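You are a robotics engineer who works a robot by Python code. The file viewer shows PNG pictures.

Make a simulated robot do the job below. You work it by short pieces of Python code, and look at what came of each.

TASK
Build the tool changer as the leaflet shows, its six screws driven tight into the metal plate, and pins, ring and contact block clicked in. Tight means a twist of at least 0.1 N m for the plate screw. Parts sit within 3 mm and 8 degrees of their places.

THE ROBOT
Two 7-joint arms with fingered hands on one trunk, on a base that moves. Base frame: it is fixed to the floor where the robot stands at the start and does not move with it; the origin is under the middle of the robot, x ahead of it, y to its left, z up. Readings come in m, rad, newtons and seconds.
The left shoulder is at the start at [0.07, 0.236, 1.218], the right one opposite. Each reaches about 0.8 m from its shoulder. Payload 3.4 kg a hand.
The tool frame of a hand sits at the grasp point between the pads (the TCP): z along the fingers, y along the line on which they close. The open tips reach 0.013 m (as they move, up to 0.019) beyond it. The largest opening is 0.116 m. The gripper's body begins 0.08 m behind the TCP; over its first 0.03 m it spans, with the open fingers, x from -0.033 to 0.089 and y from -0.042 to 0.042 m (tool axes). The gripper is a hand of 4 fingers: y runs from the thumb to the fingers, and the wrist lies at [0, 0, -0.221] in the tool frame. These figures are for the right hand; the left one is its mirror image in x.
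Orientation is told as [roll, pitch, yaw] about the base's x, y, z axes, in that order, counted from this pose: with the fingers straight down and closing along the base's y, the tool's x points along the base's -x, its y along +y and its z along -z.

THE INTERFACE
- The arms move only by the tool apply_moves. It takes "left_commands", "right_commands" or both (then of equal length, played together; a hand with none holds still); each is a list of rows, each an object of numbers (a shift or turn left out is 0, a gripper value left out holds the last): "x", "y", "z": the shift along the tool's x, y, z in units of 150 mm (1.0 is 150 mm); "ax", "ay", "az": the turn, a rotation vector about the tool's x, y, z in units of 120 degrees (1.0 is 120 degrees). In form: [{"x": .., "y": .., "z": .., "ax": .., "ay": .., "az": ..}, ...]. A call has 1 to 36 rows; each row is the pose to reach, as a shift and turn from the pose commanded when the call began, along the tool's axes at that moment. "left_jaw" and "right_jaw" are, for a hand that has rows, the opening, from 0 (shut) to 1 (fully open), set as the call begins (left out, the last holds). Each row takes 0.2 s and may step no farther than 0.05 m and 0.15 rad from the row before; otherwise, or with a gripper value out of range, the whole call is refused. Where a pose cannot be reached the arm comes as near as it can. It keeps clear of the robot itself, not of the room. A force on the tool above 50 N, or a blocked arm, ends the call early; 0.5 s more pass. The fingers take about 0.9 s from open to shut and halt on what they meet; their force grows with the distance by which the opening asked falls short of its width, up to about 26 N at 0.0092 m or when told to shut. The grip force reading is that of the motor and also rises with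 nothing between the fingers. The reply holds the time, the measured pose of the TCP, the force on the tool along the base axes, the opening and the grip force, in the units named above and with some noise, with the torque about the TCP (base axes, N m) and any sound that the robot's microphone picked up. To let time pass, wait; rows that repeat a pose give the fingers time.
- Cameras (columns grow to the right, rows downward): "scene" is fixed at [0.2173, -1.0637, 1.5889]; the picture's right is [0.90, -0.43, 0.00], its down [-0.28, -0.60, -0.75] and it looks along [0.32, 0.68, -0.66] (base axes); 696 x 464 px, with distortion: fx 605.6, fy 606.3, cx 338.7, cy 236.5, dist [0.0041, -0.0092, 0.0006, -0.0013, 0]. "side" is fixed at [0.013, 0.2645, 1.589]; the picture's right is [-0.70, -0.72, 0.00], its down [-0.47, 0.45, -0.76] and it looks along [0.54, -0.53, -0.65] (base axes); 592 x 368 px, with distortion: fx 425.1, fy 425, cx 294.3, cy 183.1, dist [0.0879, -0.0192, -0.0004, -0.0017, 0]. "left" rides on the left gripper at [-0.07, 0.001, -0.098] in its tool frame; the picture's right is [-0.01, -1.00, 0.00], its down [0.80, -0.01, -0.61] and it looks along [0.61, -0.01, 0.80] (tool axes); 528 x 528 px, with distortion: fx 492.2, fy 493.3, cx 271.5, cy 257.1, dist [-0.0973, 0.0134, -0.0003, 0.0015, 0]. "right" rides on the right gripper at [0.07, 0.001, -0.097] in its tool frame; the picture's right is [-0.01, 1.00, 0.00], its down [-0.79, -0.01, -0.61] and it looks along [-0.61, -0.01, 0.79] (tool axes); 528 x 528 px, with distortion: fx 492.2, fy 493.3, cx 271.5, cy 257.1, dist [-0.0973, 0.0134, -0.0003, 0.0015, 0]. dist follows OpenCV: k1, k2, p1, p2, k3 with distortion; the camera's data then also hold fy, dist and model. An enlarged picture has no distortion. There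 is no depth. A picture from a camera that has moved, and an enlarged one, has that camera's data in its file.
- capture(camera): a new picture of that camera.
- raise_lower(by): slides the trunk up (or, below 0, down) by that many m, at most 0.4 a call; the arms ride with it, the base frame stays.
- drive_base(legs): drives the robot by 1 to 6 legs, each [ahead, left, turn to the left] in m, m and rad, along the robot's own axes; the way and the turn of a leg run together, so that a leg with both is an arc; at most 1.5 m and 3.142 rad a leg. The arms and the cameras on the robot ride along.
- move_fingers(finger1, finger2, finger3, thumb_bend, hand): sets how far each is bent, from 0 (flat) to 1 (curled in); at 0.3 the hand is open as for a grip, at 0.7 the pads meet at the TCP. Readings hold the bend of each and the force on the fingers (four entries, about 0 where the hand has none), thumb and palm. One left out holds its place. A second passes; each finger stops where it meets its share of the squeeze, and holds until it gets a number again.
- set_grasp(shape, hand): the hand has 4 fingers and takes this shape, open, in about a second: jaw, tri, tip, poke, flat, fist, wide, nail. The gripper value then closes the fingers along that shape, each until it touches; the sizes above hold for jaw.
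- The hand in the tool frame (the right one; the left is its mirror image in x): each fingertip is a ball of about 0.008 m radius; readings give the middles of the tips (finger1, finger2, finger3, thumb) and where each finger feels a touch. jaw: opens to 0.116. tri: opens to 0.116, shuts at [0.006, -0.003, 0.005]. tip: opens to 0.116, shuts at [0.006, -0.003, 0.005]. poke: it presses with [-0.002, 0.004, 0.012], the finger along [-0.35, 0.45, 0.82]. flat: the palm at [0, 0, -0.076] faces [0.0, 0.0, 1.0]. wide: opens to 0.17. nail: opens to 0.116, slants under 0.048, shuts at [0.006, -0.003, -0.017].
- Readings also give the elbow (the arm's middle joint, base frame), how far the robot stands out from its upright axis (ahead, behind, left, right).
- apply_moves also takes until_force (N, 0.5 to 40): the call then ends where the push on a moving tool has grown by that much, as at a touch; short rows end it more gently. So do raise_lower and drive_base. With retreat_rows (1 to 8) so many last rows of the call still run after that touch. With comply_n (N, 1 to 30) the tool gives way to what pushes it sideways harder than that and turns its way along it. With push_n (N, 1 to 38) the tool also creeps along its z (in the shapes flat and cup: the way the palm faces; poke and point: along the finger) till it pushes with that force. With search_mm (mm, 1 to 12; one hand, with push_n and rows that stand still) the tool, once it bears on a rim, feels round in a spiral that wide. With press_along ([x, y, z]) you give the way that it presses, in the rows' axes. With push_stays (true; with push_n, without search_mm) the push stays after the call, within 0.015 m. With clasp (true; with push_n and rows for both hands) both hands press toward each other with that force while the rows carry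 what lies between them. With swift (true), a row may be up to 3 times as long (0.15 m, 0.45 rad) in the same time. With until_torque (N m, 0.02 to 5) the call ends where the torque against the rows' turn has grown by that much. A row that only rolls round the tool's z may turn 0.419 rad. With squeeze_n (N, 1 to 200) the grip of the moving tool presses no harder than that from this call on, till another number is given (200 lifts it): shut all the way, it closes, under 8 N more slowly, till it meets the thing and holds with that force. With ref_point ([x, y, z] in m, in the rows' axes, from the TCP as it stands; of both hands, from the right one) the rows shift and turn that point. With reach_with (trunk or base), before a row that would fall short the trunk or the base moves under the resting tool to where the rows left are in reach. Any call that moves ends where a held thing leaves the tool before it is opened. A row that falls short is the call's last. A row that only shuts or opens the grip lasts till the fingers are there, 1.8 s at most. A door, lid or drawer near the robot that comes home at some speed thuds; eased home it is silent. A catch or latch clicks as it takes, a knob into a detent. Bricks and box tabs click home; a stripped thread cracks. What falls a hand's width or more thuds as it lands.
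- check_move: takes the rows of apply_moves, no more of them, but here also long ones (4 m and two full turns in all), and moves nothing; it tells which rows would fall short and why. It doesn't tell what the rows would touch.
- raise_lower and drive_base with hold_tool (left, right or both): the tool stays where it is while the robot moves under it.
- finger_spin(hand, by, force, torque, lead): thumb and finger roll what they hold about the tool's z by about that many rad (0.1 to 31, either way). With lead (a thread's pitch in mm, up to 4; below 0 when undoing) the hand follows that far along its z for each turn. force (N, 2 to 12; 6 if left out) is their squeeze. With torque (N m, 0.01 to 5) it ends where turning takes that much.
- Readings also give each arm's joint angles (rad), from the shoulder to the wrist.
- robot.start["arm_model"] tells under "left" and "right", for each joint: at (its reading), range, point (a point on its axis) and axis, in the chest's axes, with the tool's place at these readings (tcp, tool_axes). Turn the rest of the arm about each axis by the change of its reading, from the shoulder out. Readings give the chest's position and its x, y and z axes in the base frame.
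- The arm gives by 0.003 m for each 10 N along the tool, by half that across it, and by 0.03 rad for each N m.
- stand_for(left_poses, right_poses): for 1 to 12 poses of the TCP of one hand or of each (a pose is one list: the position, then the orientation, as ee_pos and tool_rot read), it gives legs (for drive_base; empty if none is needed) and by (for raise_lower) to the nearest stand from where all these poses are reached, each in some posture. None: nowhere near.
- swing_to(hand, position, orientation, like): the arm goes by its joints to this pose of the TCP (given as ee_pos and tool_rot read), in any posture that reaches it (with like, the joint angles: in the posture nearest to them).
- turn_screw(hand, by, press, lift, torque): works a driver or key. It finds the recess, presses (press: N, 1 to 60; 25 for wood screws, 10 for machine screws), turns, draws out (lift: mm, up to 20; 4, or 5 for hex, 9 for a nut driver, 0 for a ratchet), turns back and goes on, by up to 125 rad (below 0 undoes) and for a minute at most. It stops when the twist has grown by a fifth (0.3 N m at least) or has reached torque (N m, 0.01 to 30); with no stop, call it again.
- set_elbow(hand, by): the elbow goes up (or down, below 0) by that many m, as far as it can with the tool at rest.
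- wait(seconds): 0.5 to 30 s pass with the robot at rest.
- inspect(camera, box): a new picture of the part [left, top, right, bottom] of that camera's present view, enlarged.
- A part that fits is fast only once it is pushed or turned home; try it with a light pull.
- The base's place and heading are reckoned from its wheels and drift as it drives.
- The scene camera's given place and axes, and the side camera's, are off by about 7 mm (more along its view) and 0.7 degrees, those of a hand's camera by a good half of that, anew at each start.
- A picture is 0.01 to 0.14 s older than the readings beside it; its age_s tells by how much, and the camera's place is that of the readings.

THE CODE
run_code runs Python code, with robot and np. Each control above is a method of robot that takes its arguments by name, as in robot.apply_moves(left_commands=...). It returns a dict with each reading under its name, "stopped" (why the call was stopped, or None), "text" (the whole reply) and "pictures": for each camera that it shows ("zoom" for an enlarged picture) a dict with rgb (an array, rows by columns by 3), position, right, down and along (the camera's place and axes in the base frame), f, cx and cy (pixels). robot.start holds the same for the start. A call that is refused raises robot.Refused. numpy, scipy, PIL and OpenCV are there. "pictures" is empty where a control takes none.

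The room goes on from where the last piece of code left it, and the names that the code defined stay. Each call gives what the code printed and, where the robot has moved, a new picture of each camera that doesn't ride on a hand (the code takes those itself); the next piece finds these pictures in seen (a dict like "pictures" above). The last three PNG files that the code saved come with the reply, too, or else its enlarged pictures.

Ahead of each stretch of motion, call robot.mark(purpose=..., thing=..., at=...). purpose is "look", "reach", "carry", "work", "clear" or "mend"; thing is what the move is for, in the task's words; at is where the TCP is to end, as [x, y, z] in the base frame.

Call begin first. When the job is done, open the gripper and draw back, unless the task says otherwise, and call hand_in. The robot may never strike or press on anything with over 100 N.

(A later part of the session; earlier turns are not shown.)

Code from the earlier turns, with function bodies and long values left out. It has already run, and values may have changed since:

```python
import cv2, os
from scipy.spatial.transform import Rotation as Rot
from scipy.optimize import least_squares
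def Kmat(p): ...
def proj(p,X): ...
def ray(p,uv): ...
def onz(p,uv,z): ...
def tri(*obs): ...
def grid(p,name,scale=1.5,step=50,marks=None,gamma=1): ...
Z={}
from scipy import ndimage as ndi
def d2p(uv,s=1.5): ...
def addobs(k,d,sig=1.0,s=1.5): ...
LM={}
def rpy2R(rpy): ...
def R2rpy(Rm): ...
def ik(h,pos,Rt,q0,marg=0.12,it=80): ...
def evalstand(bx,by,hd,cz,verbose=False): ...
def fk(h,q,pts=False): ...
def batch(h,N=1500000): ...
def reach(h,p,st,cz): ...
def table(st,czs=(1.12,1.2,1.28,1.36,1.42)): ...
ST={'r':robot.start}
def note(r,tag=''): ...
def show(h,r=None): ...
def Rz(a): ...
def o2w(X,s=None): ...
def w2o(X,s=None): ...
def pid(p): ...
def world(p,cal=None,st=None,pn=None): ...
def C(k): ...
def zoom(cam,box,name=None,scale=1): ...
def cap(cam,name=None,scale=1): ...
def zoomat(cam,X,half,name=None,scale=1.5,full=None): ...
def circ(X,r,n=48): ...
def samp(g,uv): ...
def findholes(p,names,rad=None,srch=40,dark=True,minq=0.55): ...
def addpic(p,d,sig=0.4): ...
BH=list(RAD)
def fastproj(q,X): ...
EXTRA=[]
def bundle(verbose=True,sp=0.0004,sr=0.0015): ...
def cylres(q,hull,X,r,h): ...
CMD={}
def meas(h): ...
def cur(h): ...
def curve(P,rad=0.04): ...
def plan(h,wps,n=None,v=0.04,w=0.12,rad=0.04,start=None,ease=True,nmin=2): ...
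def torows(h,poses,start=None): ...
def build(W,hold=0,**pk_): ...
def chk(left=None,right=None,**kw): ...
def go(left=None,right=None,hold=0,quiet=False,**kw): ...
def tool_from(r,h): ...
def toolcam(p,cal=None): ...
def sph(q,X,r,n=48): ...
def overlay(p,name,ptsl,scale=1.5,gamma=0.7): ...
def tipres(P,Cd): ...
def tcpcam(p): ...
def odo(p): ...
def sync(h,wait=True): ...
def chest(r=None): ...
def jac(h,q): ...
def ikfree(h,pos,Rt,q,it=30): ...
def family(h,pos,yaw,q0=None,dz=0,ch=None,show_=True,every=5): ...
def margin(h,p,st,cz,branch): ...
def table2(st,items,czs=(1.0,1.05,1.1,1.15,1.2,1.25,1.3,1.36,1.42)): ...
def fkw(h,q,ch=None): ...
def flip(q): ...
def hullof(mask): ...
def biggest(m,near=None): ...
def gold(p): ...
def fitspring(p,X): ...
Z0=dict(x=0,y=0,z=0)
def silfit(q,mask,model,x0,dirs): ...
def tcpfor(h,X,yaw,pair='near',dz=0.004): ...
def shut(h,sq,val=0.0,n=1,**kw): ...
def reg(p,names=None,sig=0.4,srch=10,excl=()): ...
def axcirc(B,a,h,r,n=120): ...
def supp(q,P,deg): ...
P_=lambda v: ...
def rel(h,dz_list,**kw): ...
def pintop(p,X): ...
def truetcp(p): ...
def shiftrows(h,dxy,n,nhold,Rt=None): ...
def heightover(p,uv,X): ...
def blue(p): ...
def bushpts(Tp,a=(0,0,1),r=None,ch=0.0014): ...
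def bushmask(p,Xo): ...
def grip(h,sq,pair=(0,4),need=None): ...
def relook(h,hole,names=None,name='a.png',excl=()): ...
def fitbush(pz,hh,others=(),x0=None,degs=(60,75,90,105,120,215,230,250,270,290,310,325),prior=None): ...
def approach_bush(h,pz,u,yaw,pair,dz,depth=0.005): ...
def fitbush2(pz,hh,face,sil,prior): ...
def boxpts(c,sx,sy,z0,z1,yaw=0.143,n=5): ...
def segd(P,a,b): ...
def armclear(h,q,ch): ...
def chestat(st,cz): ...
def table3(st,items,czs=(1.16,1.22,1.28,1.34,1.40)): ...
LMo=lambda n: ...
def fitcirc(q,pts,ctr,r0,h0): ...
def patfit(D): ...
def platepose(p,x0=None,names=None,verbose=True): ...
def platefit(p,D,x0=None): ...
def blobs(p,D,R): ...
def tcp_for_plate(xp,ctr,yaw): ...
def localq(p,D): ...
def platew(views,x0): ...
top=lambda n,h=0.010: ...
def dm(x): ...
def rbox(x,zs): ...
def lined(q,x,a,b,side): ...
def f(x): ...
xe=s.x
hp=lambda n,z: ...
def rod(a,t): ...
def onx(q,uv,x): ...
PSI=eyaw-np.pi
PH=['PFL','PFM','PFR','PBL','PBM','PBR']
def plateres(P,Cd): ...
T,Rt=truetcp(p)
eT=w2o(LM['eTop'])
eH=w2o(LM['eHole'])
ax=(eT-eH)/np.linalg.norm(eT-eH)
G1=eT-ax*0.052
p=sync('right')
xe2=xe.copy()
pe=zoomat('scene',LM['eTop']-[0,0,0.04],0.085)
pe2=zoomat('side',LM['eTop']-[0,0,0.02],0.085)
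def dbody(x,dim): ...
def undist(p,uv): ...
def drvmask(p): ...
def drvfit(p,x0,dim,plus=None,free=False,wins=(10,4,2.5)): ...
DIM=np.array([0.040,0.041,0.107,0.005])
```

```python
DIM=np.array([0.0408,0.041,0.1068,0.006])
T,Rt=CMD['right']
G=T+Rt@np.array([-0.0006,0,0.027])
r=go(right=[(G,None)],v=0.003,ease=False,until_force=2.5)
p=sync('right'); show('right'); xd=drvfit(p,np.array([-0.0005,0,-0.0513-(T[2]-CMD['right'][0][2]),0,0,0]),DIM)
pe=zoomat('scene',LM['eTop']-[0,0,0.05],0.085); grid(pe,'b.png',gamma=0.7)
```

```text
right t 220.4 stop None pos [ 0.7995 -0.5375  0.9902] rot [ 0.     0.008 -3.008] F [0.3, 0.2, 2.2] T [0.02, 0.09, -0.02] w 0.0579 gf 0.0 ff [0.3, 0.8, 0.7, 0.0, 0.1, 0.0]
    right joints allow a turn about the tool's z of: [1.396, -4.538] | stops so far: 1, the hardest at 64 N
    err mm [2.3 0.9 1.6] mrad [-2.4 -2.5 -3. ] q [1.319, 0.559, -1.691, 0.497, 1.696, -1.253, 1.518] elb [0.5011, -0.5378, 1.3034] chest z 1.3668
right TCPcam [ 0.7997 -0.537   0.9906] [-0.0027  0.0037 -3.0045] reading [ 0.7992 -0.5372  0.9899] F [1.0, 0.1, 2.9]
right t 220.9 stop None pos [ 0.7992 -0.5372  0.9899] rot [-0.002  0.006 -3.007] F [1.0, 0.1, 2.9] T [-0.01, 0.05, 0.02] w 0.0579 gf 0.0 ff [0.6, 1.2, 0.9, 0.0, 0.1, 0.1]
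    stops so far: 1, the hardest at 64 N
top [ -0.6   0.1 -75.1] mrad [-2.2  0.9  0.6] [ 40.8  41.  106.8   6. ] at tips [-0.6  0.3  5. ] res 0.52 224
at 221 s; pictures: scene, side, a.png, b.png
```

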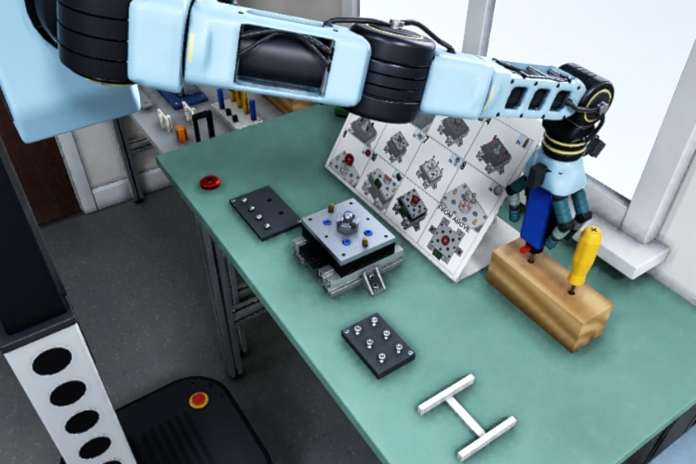

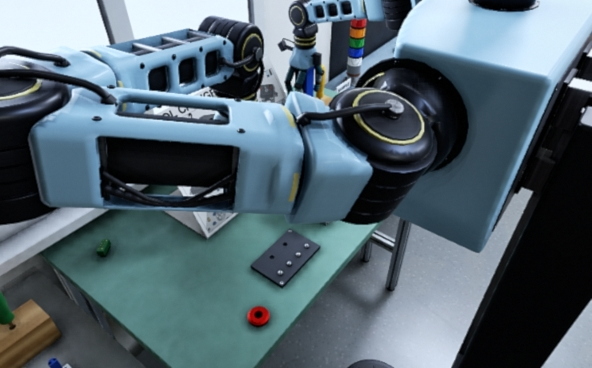

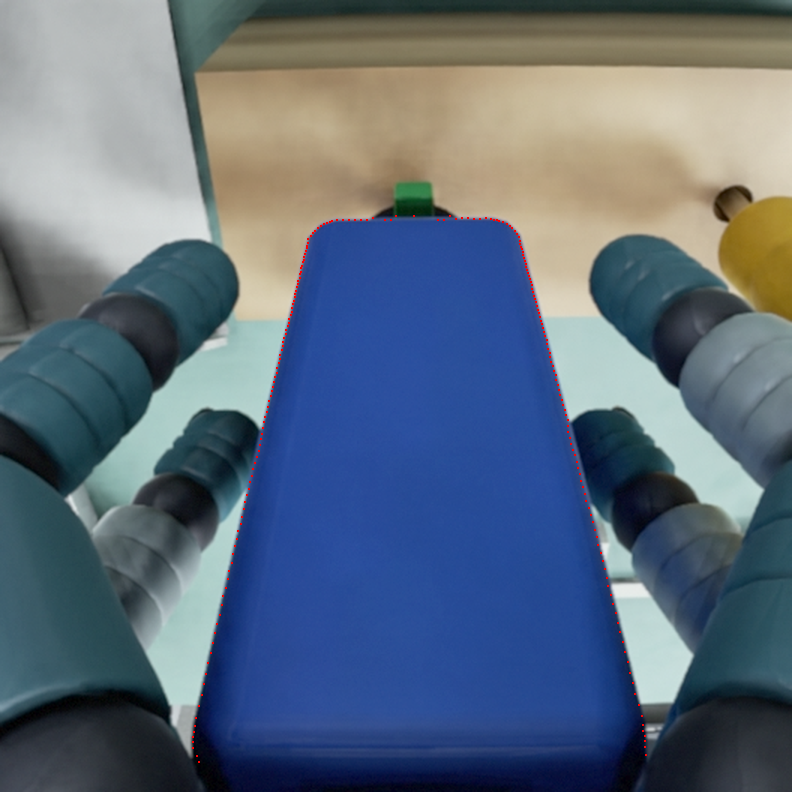

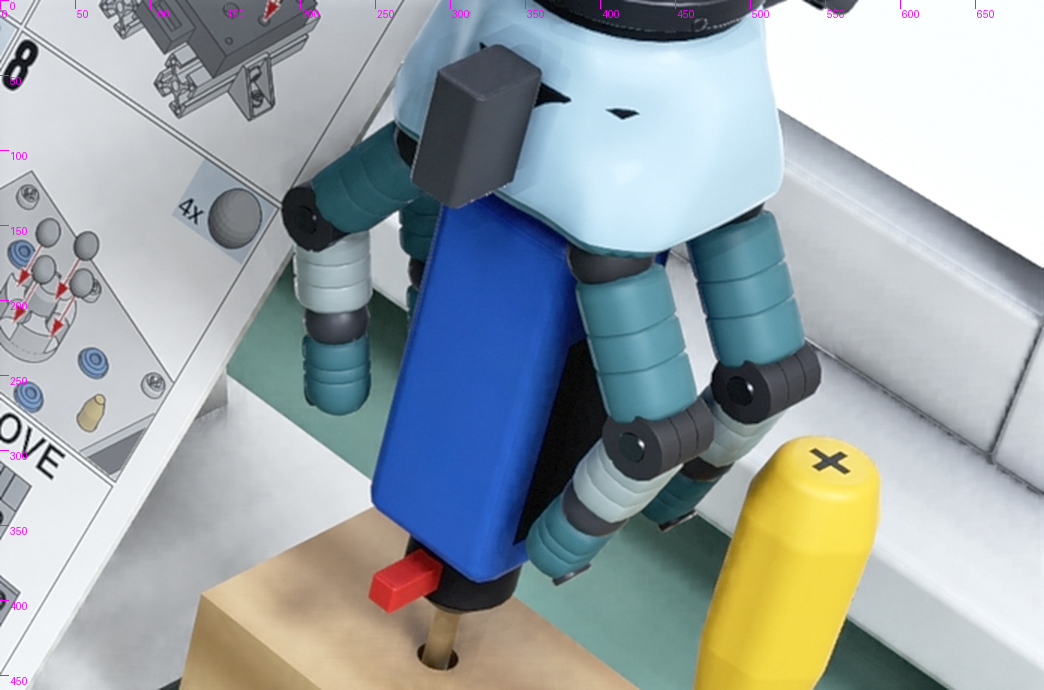

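```python
r=note(robot.apply_moves(right_commands=[dict(z=-0.001/0.15),dict(z=-0.002/0.15),dict(z=-0.002/0.15),dict(z=-0.002/0.15)],right_jaw=0.0,squeeze_n=200)); CMD['right']=None; show('right'); print(r['right_fingertips'],r.get('right_touch'))
p=sync('right'); show('right'); print(ST['r']['right_fingertips']); xd=drvfit(p,xd,DIM); print([k for k in ST['r']]); print(ST['r']['text'])
pe=zoomat('scene',LM['eTop']-[0,0,0.05],0.085); grid(pe,'b.png',gamma=0.7)
```

```text
right t 222.4 stop None pos [ 0.8    -0.5372  0.99  ] rot [-0.005  0.007 -3.007] F [0.3, 0.8, -1.1] T [0.06, -0.05, 0.0] w 0.0382 gf 19.3 ff [15.2, 16.8, 15.7, 0.0, 17.3, 0.0]
    right joints allow a turn about the tool's z of: [1.396, -4.538] | stops so far: 1, the hardest at 64 N
[[0.0189, 0.0259, 0.0029], [-0.0195, 0.0258, 0.0034], [-0.0186, -0.0258, 0.0029], [0.0186, -0.0232, 0.0026]] [[0.0153, 0.0219, 0.0033], [-0.0178, 0.0206, 0.0032], [-0.0184, -0.0209, 0.0037], [0.016, -0.0187, 0.0032]]
right TCPcam [ 0.7991 -0.5373  0.9893] [-0.0061  0.0091 -3.0055] reading [ 0.7999 -0.5372  0.9901] F [0.7, 1.2, -1.0]
right t 222.9 stop None pos [ 0.7999 -0.5372  0.9901] rot [-0.005  0.007 -3.007] F [0.7, 1.2, -1.0] T [0.12, -0.04, 0.02] w 0.0379 gf 18.2 ff [12.8, 14.0, 12.8, 0.1, 14.9, 0.0]
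    stops so far: 1, the hardest at 64 N
[[0.0189, 0.0259, 0.0029], [-0.0195, 0.0258, 0.0034], [-0.0186, -0.0258, 0.0029], [0.0186, -0.0232, 0.0026]]
top [ -3.8  -0.  -73.6] mrad [-14.8  15.8  68.5] [ 40.8  41.  106.8   6. ] at tips [-2.6  1.2  5. ] res 1.52 136
['stopped', 'text', 't', 'left_ee_pos', 'left_tool_rot', 'left_force', 'left_mean force', 'left_wrist_torque', 'left_gripper_width', 'left_finger_force', 'left_shape', 'left_bend', 'left_finger forces', 'left_fingertips', 'left_joint angles', 'left_elbow', 'right_ee_pos', 'right_tool_rot', 'right_force', 'right_mean force', 'right_wrist_torque', 'right_gripper_width', 'right_finger_force', 'right_shape', 'right_bend', 'right_finger forces', 'right_fingertips', 'right_touch', 'right_joint angles', 'right_elbow', 'trunk travel left (down, up)', 'robot x, y, heading', 'stands out', 'chest position', 'chest axes', 'stops so far', 'pictures']
t: 222.9
left_ee_pos: [0.4432, -0.0391, 1.1496]
left_tool_rot: [0.004, 0.001, 1.585]
left_force: [0.6, 0.4, 0.1]
left_mean force: [-0.31, 0.37, 0.23]
left_wrist_torque: [0.01, 0.01, 0.03]
left_gripper_width: 0.0264
left_finger_force: 0.1
left_shape: tip
left_bend: [0.61, 0.61, 0.61, 0.61]
left_finger forces: [0.1, 0.0, 0.1, 0.0, 0.0, 0.0]
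left_fingertips: [[-0.0189, 0.0206, 0.0052], [0.0189, 0.0209, 0.0051], [0.0185, -0.0214, 0.0049], [-0.0175, -0.0204, 0.0046]]
left_joint angles: [1.894, 0.911, -1.866, 2.386, -1.459, 1.403, 1.3]
left_elbow: [0.3292, 0.2405, 1.4199]
right_ee_pos: [0.7999, -0.5372, 0.9901]
right_tool_rot: [-0.005, 0.007, -3.007]
right_force: [0.7, 1.2, -1.0]
right_mean force: [0.48, 1.33, -1.26]
right_wrist_torque: [0.12, -0.04, 0.02]
right_gripper_width: 0.0379
right_finger_force: 18.2
right_shape: jaw
right_bend: [0.58, 0.58, 0.58, 0.58]
right_finger forces: [12.8, 14.0, 12.8, 0.1, 14.9, 0.0]
right_fingertips: [[0.0189, 0.0259, 0.0029], [-0.0195, 0.0258, 0.0034], [-0.0186, -0.0258, 0.0029], [0.0186, -0.0232, 0.0026]]
right_touch: [[0.0141, 0.0221, 0.0027], [-0.0175, 0.0206, 0.0029], [-0.0187, -0.0208, 0.0035], [0.0158, -0.019, 0.0027]]
right_joint angles: [1.319, 0.567, -1.689, 0.511, 1.695, -1.251, 1.524]
right_elbow: [0.5035, -0.5373, 1.3034]
trunk travel left (down, up): [-0.873, 0.067]
robot x, y, heading: [0.1437, -0.2299, 0.151]
stands out: [0.696, 0.263, 0.503, 0.468]
chest position: [0.1491, -0.2277, 1.3669]
chest axes: [[0.9888, 0.1494, -0.0034], [-0.1494, 0.9888, 0.0003], [0.0034, 0.0002, 1.0]]
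stops so far: 1, the hardest at 64 N
at 223 s; pictures: scene, side, a.png, b.png
```

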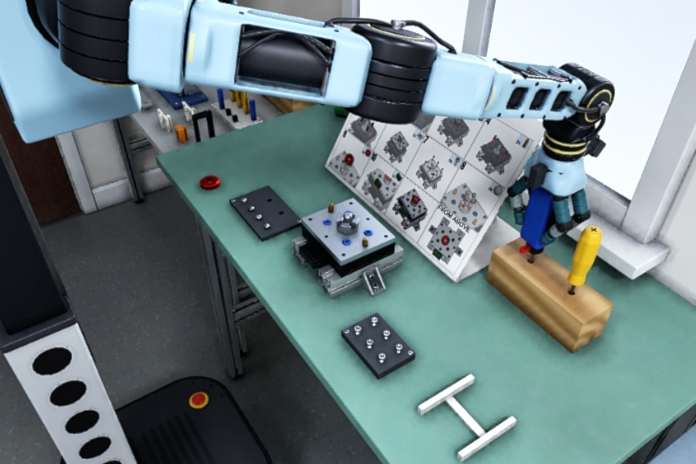

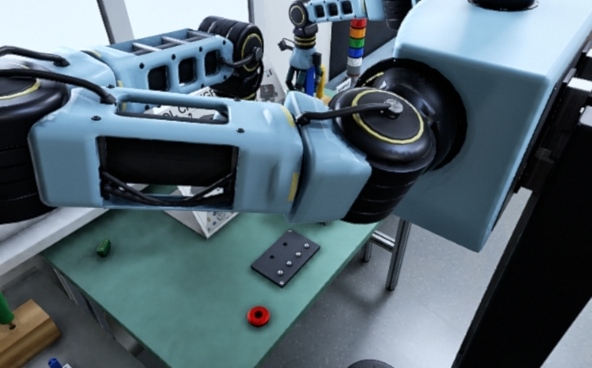

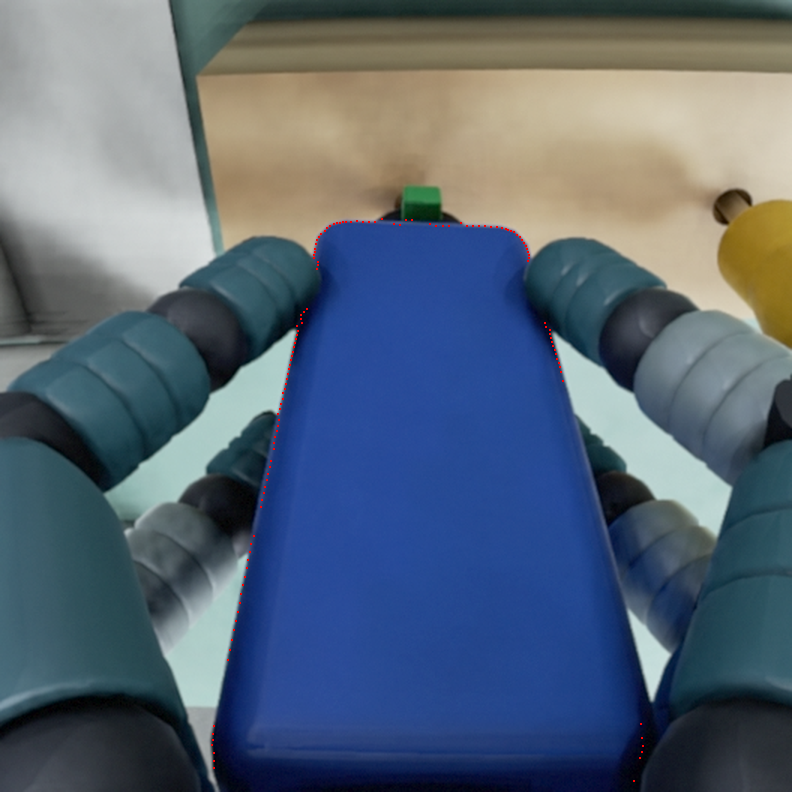

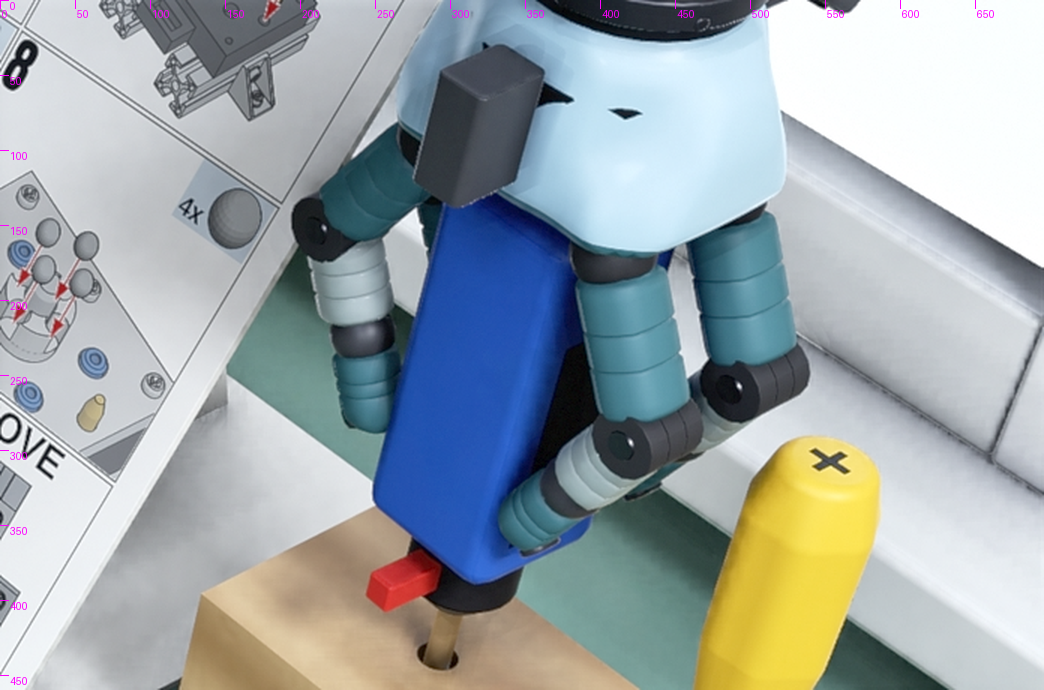

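```python
xd=drvfit(p,xd,DIM,wins=(12,8,4,2.5)); xd=drvfit(p,xd,DIM,wins=(6,3,2.5))
r=note(robot.wait(seconds=1.5)); show('right'); print(r['right_fingertips'],r['right_touch'])
p=cap('right'); xd=drvfit(p,xd,DIM,wins=(8,4,2.5))
```

```text
top [ -5.2  -1.1 -73.2] mrad [-28.8  37.1 126.4] [ 40.8  41.  106.8   6. ] at tips [-2.5  1.3  4.9] res 1.27 114
top [ -5.9  -1.8 -72.7] mrad [-36.7  43.4 169.2] [ 40.8  41.  106.8   6. ] at tips [-2.7  1.3  4.9] res 1.61 74
right t 224.4 stop None pos [ 0.799  -0.5376  0.9908] rot [-0.007  0.007 -3.007] F [0.7, 1.8, -1.9] T [0.13, -0.04, -0.03] w 0.0381 gf 26.0 ff [16.7, 20.3, 18.0, 0.1, 21.2, 0.1]
    stops so far: 1, the hardest at 64 N
[[0.0195, 0.0252, 0.0027], [-0.0195, 0.0258, 0.0034], [-0.0186, -0.0258, 0.0029], [0.0186, -0.0232, 0.0026]] [[0.0154, 0.0219, 0.0024], [-0.0176, 0.0206, 0.0026], [-0.019, -0.0214, 0.0025], [0.0165, -0.0193, 0.0027]]
top [ -3.4  -2.5 -64.6] mrad [-52.1 -22.8 233.5] [ 40.8  41.  106.8   6. ] at tips [-5.3  1.   4.9] res 1.66 66
at 224 s; pictures: scene, side, a.png
```

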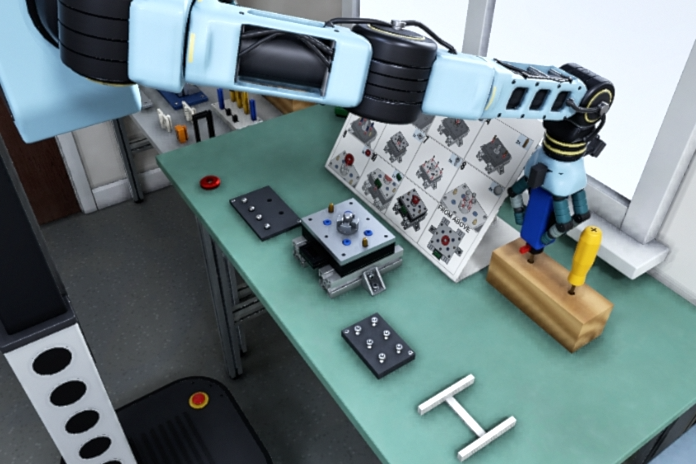

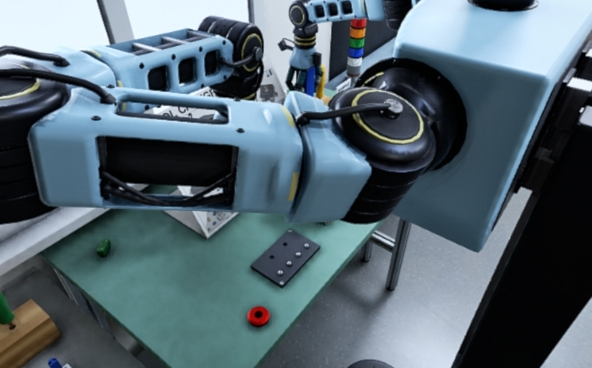

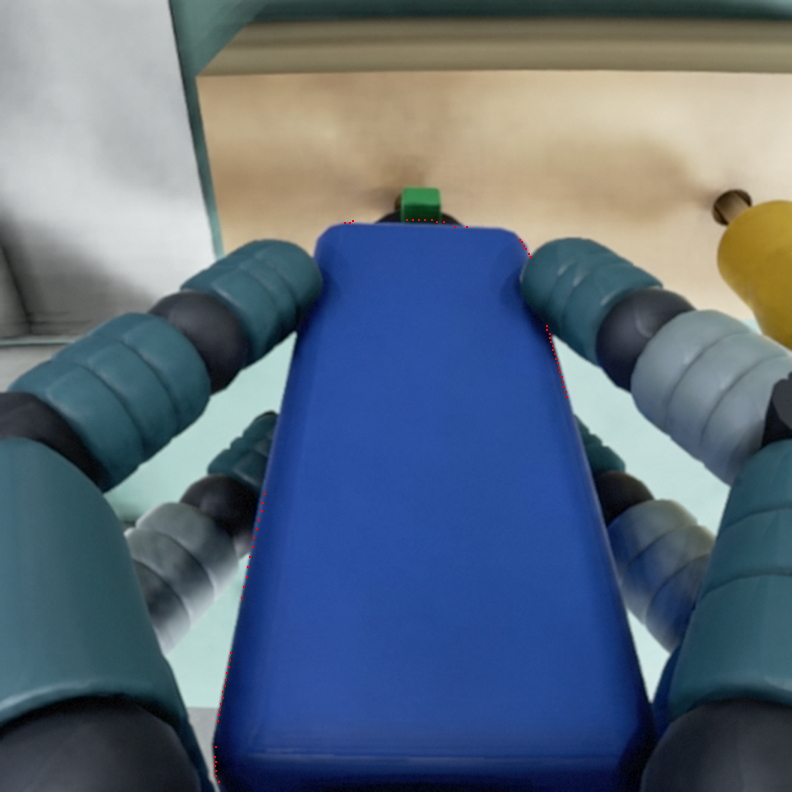

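```python
Z['r_31']=p
p=sync('right',wait=False); T,Rt=CMD['right']; DRV_HOME=(T.copy(),Rt.copy(),np.array(ST['r']['right_ee_pos']))
robot.mark(purpose='carry',thing='electric screwdriver',at=[float(v) for v in T+[0,0,0.085]])
r=go(right=[(T+[-0.0005,0,0.085],None)],v=0.02); Tc=CMD['right']
p=sync('right'); Z['r_32']=p; show('right'); print(ST['r']['right_fingertips'],ST['r']['right_touch'],ST['r']['right_mean force']); grid(p,'a.png',gamma=0.8)
T,Rt=CMD['right']
pe=zoomat('scene',o2w(T+[0,0,-0.095]),0.075); grid(pe,'b.png',gamma=0.7); Z['sc_d1']=pe
pz=zoom('right',[215,20,335,140]); grid(pz,'c.png',gamma=0.8); Z['r_32z']=pz
```

```text
right TCPcam [ 0.7993 -0.5373  0.9892] [-0.0063  0.0097 -3.0058] reading [ 0.799  -0.5376  0.9908] F [0.7, 1.8, -1.9]
right t 226.2 stop None pos [ 0.7966 -0.5384  1.0764] rot [-0.003  0.006 -3.007] F [0.4, -0.5, -2.4] T [0.0, 0.03, 0.01] w 0.0379 gf 26.4 ff [15.5, 21.1, 17.1, 0.0, 20.0, 0.0]
    right joints allow a turn about the tool's z of: [1.396, -4.538] | stops so far: 1, the hardest at 64 N
    err mm [-2.2 -1.1  2.2] mrad [-3.8  3.2 -1.2] q [1.503, 0.724, -1.723, 0.799, 1.672, -1.384, 1.656] elb [0.4905, -0.5753, 1.3476] chest z 1.3705
right TCPcam [ 0.7961 -0.5374  1.0765] [-0.0057  0.0062 -3.0061] reading [ 0.7967 -0.5383  1.0765] F [0.3, -0.5, -3.4]
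right t 226.7 stop None pos [ 0.7967 -0.5383  1.0765] rot [-0.003  0.006 -3.007] F [0.3, -0.5, -3.4] T [-0.04, -0.05, 0.01] w 0.0379 gf 25.8 ff [15.6, 21.0, 17.2, 0.1, 20.0, 0.0]
    stops so far: 1, the hardest at 64 N
[[0.0195, 0.0252, 0.0027], [-0.0195, 0.0258, 0.0034], [-0.0186, -0.0258, 0.0029], [0.0193, -0.0221, 0.0037]] [[0.0148, 0.0209, 0.0026], [-0.0184, 0.0212, 0.0027], [-0.0185, -0.0211, 0.0036], [0.015, -0.0193, 0.0027]] [-0.21, 0.04, -3.03]
at 227 s; pictures: scene, side, a.png, b.png, c.png
```

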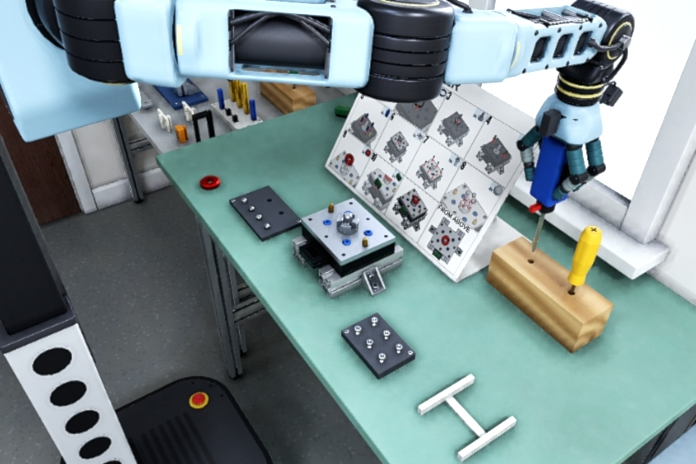

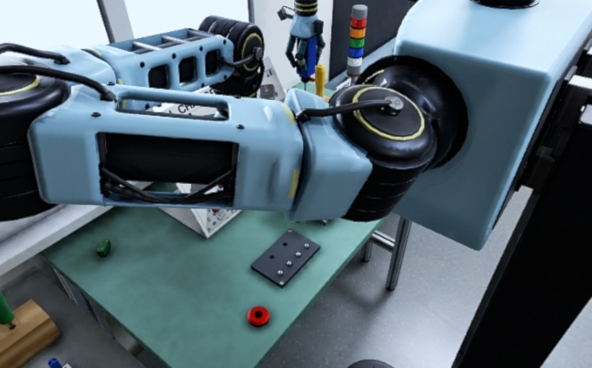

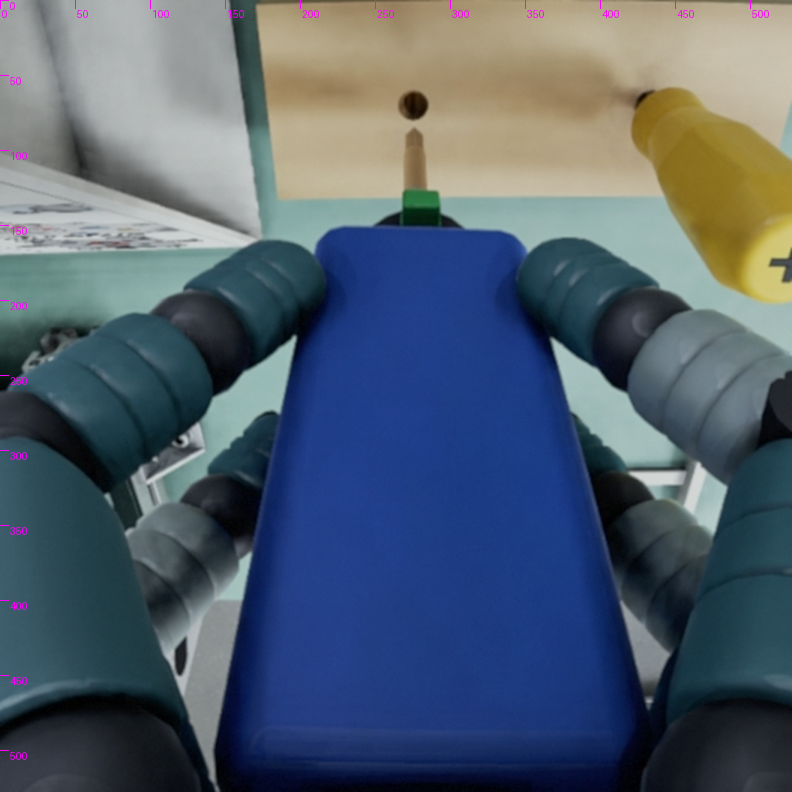

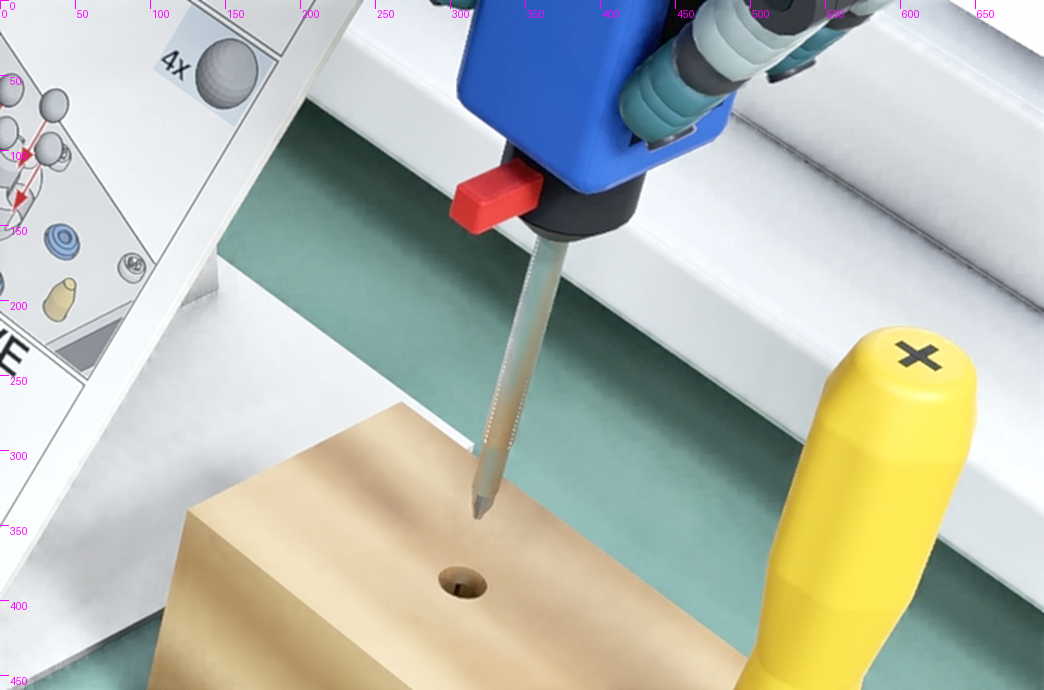

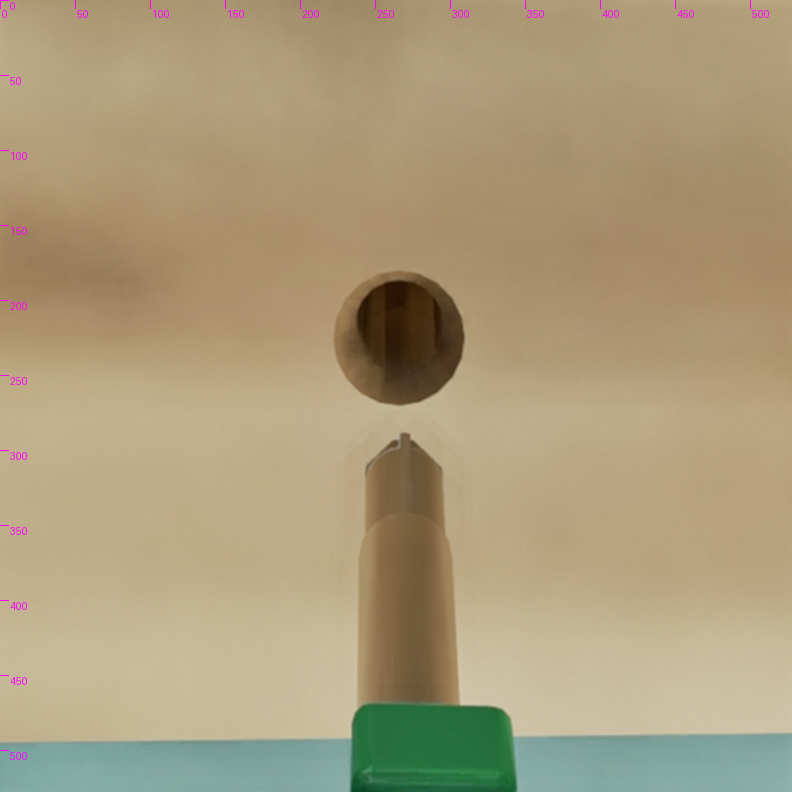

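```python
def gripstate(p):
    a=p['rgb'].astype(np.float32)+4; g=cv2.GaussianBlur(np.log(a[...,2]/(a[...,1]*0.6+a[...,0]*0.4)),(0,0),0.8)
    def edge(v,off,sg):
        d=sg*np.gradient(v); i=int(d[1:-1].argmax())+1; return off+i+0.5*(d[i-1]-d[i+1])/(d[i-1]-2*d[i]+d[i+1])
    return np.round([edge(g[135:175,228:245].mean(1),135,1),edge(g[135:175,315:332].mean(1),135,1),edge(g[186:194,195:245].mean(0),195,1),edge(g[186:194,320:370].mean(0),320,-1),edge(g[400:408,130:190].mean(0),130,1),edge(g[400:408,385:440].mean(0),385,-1)],2)
for k in['r_31','r_32']: print(k,gripstate(Z[k]))
for i in range(3):
    r=note(robot.wait(seconds=1.0)); p=cap('right'); print(r['t'],gripstate(p),r['right_finger forces'],r['right_fingertips'])
grid(p,'a.png',gamma=0.8)
```

```text
r_31 [148.81 151.85 214.6  346.06 160.14 414.87]
r_32 [151.15 153.58 216.86 343.8  161.62 412.35]
227.7 [151.21 153.68 216.96 343.79 161.27 412.19] [15.5, 21.0, 16.7, 0.0, 20.5, 0.0] [[0.0195, 0.0252, 0.0027], [-0.0194, 0.0266, 0.0037], [-0.0186, -0.0258, 0.0029], [0.0193, -0.0221, 0.0037]]
228.7 [151.24 153.65 217.58 343.84 161.62 412.41] [15.9, 21.3, 17.6, 0.0, 20.2, 0.0] [[0.0195, 0.0252, 0.0027], [-0.0194, 0.0266, 0.0037], [-0.0195, -0.025, 0.0025], [0.0193, -0.0221, 0.0037]]
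229.7 [151.24 153.65 217.52 343.92 161.64 412.42] [15.9, 21.3, 17.6, 0.1, 20.3, 0.1] [[0.0195, 0.0252, 0.0027], [-0.0194, 0.0266, 0.0037], [-0.0195, -0.025, 0.0025], [0.0193, -0.0221, 0.0037]]
at 230 s; pictures: scene, side, a.png
```

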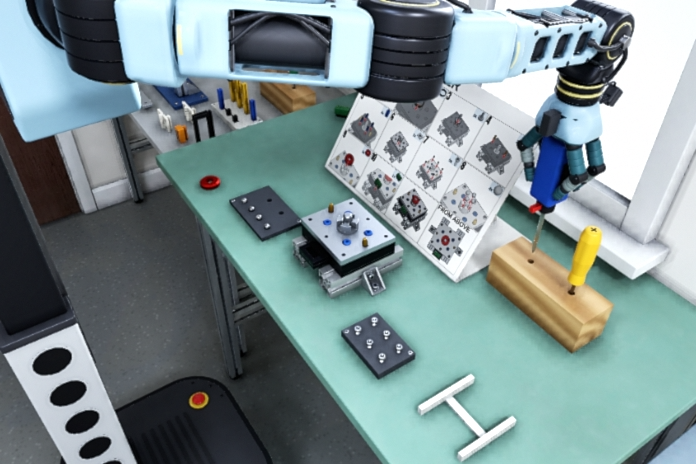

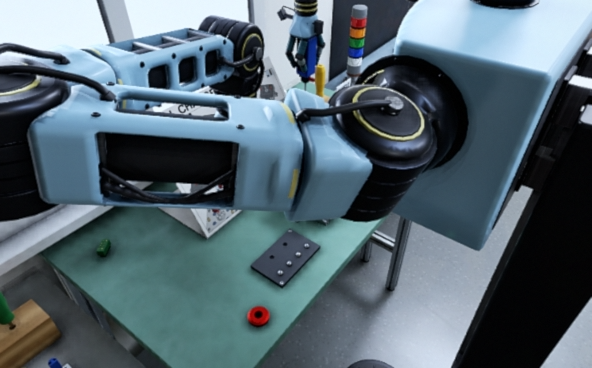

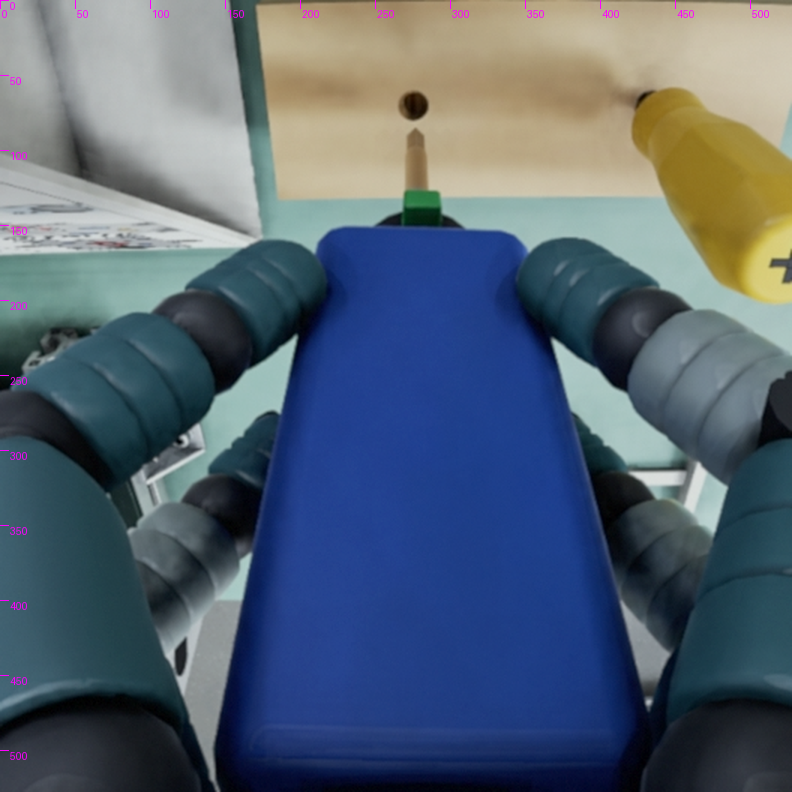

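```python
addobs('sc_d1',{'eHole':(462.5,582.5),'yTop':(919,356)},0.6); addobs('r_32z',{'eHole':(399,338)},1.0)
bundle(False,sp=0.0007)
T,Rt=truetcp(Z['r_32']); qs=odo(Z['sc_d1']); qh=odo(Z['r_32z'])
X,e=tri((qs,d2p((478,519))),(qh,d2p((405,436)))); TIP=Rt.T@(X-T); print('tip',X,e,'in tool',TIP*1000,'over hole',(X-w2o(LM['eHole']))*1000)
def planeof(q,u1,u2):
    n=np.cross(ray(q,d2p(u1))[1],ray(q,d2p(u2))[1]); return n/np.linalg.norm(n)
a_=np.cross(planeof(qs,(553,240),(483,494)),planeof(qh,(409,690),(404.5,475))); a_/=np.linalg.norm(a_); a_*=-np.sign(a_[2]); AX=Rt.T@a_; print('axis world',a_,'in tool',AX,'at z=0.003',(TIP+AX*(0.003-TIP[2]))*1000,'at top',(TIP+AX*(-0.075-TIP[2]))*1000)
print(pid(Z['r_32']),pid(Z['r_32z']), T)
print('hole dia',np.linalg.norm(onz(qh,d2p((334,338)),0.910)-onz(qh,d2p((465,338)),0.910)),np.linalg.norm(onz(qh,d2p((357,320)),0.906)-onz(qh,d2p((443,320)),0.906)))
```

```text
tip [ 0.7965 -0.5386  0.9309] [0.02, 0.02] in tool [ -1.2188   1.5744 145.4064] over hole [-1.4877 -0.608  20.7663]
axis world [ 0.0181  0.0065 -0.9998] in tool [0.012  0.0013 0.9999] at z=0.003 [-2.9311  1.3833  3.0104] at top [ -3.869    1.2786 -74.9839]
('right', np.float64(0.8651), np.float64(-0.5296), np.float64(1.1739)) ('right', np.float64(0.8651), np.float64(-0.5296), np.float64(1.1739)) [ 0.7966 -0.5377  1.0763]
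hole dia 0.010964056922171728 0.007280275983883778
at 230 s; pictures: none, as the robot has not moved
```

```python
YS=-2.1
def drvR(yaw,ax=None):
    ax=AX if ax is None else ax; v=np.cross(ax,[0,0,1]); return rpy2R([0,0,yaw])@Rot.from_rotvec(v).as_matrix()
def tipgoal(X,yaw=None,tip=None):
    Rm=drvR(YS if yaw is None else yaw); return np.array(X)-Rm@(TIP if tip is None else tip),list(R2rpy(Rm))
print(drvR(YS)@AX)
hd=w2o(LM['hBL']); G,rp=tipgoal(hd+[0,0,0.007]); CMD['right']=(T,Rt)
W=[(T+[-0.07,0,0.006],None),(G+[0.0,0,0.035],rp),(G,None)]
c=chk(right=W,rad=0.03); assert 'every row' in c['text']
robot.mark(purpose='reach',thing='screw',at=[float(v) for v in G])
r=go(right=W,rad=0.03); Tc=CMD['right']
def look(X,tag,half=0.014):
    p=sync('right'); Xw=o2w(X)
    pz=zoomat('right',Xw,half,full=p); ps=zoomat('scene',Xw,half*1.15)
    Z['r_'+tag]=p; Z['r_'+tag+'z']=pz; Z['sc_'+tag]=ps
    grid(pz,'a.png',gamma=0.8); grid(ps,'b.png',gamma=0.8); print('grip',gripstate(p),ST['r']['right_finger forces']); return p,pz,ps
p,pz,ps=look(hd+[0,0,0.004],'s1'); grid(p,'c.png',marks=proj(C(p),[LM[n] for n in['hFL','hFM','hFR','hBL','hBM','hBR','tFL','tBR']]))
```

```text
[ 0.  0. -1.]
13 rows: every row is in reach
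right fingertips at the last pose, as now bent (base frame): [[0.559, -0.499, 1.013], [0.541, -0.533, 1.013], [0.497, -0.507, 1.014], [0.519, -0.476, 1.013]]
right t 233.8 stop None pos [ 0.5273 -0.5039  1.0167] rot [-0.003 -0.016 -2.101] F [1.7, -1.2, -3.0] T [0.03, 0.01, 0.0] w 0.0369 gf 26.2 ff [15.8, 22.4, 18.4, 0.0, 18.3, 0.1]
    right joints allow a turn about the tool's z of: [1.396, -4.363] | stops so far: 1, the hardest at 64 N
    err mm [-0.1 -1.6 -0.2] mrad [-2.6  3.4 -1. ] q [1.408, 1.485, -1.868, 2.213, 1.272, -1.23, 1.461] elb [0.3365, -0.7113, 1.3537] chest z 1.3688
right TCPcam [ 0.5277 -0.5041  1.0176] [-0.0056 -0.0166 -2.0987] reading [ 0.5276 -0.5039  1.0167] F [0.1, 0.0, -3.0]
grip [153.63 156.39 219.49 341.34 163.36 412.09] [15.8, 22.6, 18.7, 0.0, 18.3, 0.0]
at 234 s; pictures: scene, side, a.png, b.png, c.png
```

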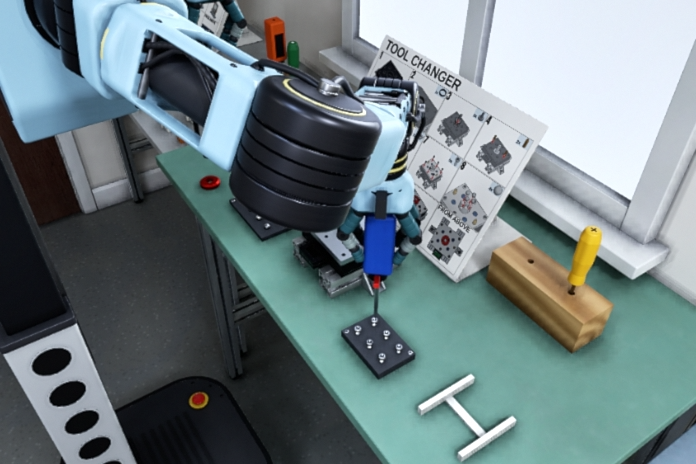

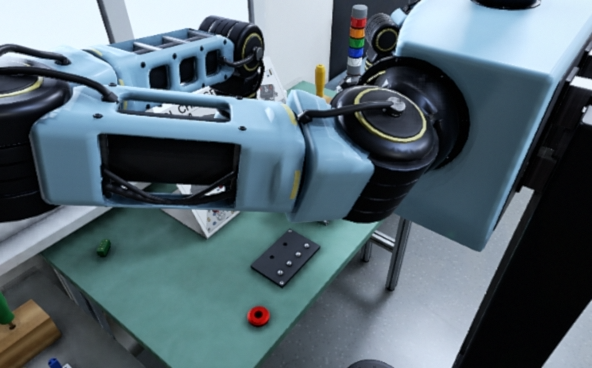

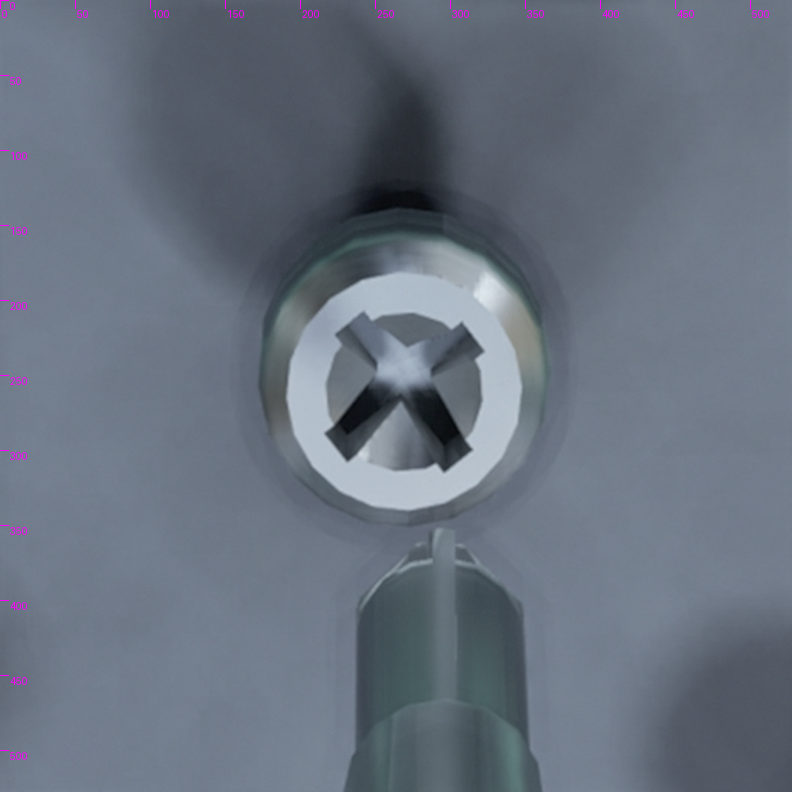

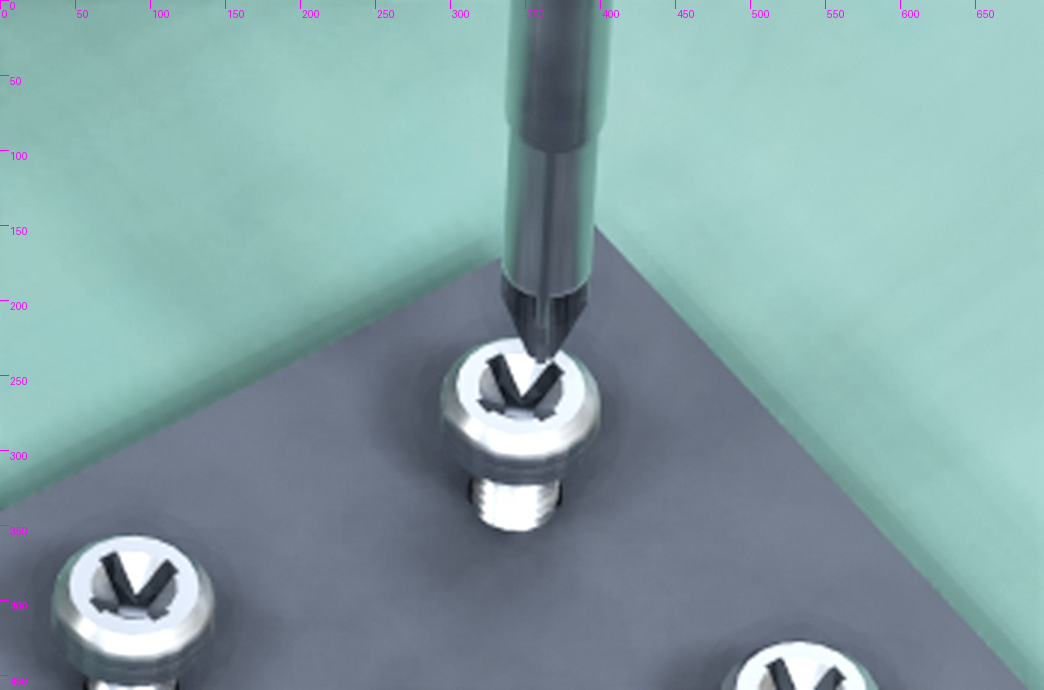

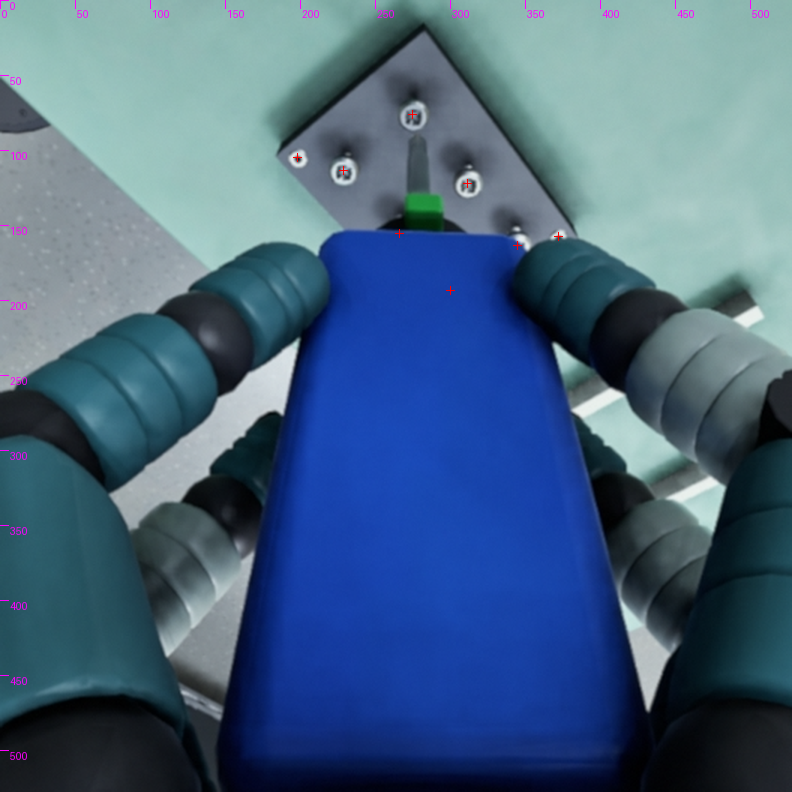

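```python
print(ST['r']['right_fingertips'],ST['r']['right_touch'])
def tipover(pz,ps,X,uh,us,th,ts):
    """tip relative to the known point X, from its pixels (uh,us) and the tip's (th,ts)"""
    def loc(p,u):
        q=odo(p)
        def mk(x):
            qq=dict(q); qq['position']=q['position']+x[0]*q['right']+x[1]*q['down']; return qq
        s=least_squares(lambda x:proj(mk(x),X)[0]-d2p(u),[0,0],x_scale=1e-3); return mk(s.x),s.x
    qh,dh=loc(pz,uh); qs,ds=loc(ps,us); Y,e=tri((qh,d2p(th)),(qs,d2p(ts))); T,Rt=CMD['right']
    it=Rt.T@(Y-(T+qh['position']-odo(pz)['position'])); print('tip-target mm',np.round((Y-X)*1000,2),e,'cam shifts',np.round(dh*1000,1),np.round(ds*1000,1),'tip in tool',np.round(it*1000,1)); return Y-X,it
dv,it=tipover(pz,ps,hd,(404,391),(521,386),(443,535),(541,360))
r=note(robot.apply_moves(right_commands=[Z0],right_jaw=0.21)); show('right'); print(r['right_fingertips'],r.get('right_touch'))
p,pz,ps=look(hd+[0,0,0.004],'s1b'); print(ST['r']['right_fingertips'])
```

```text
[[0.0195, 0.0239, 0.0038], [-0.0186, 0.0269, 0.0039], [-0.0195, -0.025, 0.0025], [0.0184, -0.0227, 0.003]] [[0.0151, 0.0218, 0.003], [-0.0182, 0.0222, 0.0036], [-0.0183, -0.0201, 0.0033], [0.0144, -0.0187, 0.0036]]
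tip-target mm [-0.43 -3.38  6.37] [0.08, 0.08] cam shifts [-0.3 -1. ] [-0.1 -0.1] tip in tool [ -3.1   2.6 146.1]
right t 235.2 stop None pos [ 0.5275 -0.5039  1.0167] rot [-0.003 -0.016 -2.101] F [0.3, -0.7, -4.3] T [-0.02, 0.01, 0.01] w 0.0369 gf 26.0 ff [15.6, 22.8, 18.9, 0.2, 18.2, 0.1]
    right joints allow a turn about the tool's z of: [1.396, -4.363] | stops so far: 1, the hardest at 64 N
[[0.0195, 0.0239, 0.0038], [-0.0187, 0.026, 0.0046], [-0.0195, -0.025, 0.0025], [0.0184, -0.0227, 0.003]] [[0.0151, 0.0209, 0.003], [-0.0183, 0.0217, 0.004], [-0.0191, -0.0201, 0.0041], [0.0153, -0.018, 0.0032]]
right TCPcam [ 0.5276 -0.5041  1.0176] [-0.0056 -0.0165 -2.0985] reading [ 0.5275 -0.5039  1.0167] F [-0.5, 0.4, -3.6]
grip [153.64 156.41 219.51 341.24 163.39 412.09] [15.7, 22.7, 18.9, 0.0, 18.3, 0.0]
[[0.0195, 0.0239, 0.0038], [-0.0187, 0.026, 0.0046], [-0.0195, -0.025, 0.0025], [0.0184, -0.0227, 0.003]]
at 236 s; pictures: scene, side, a.png, b.png
```

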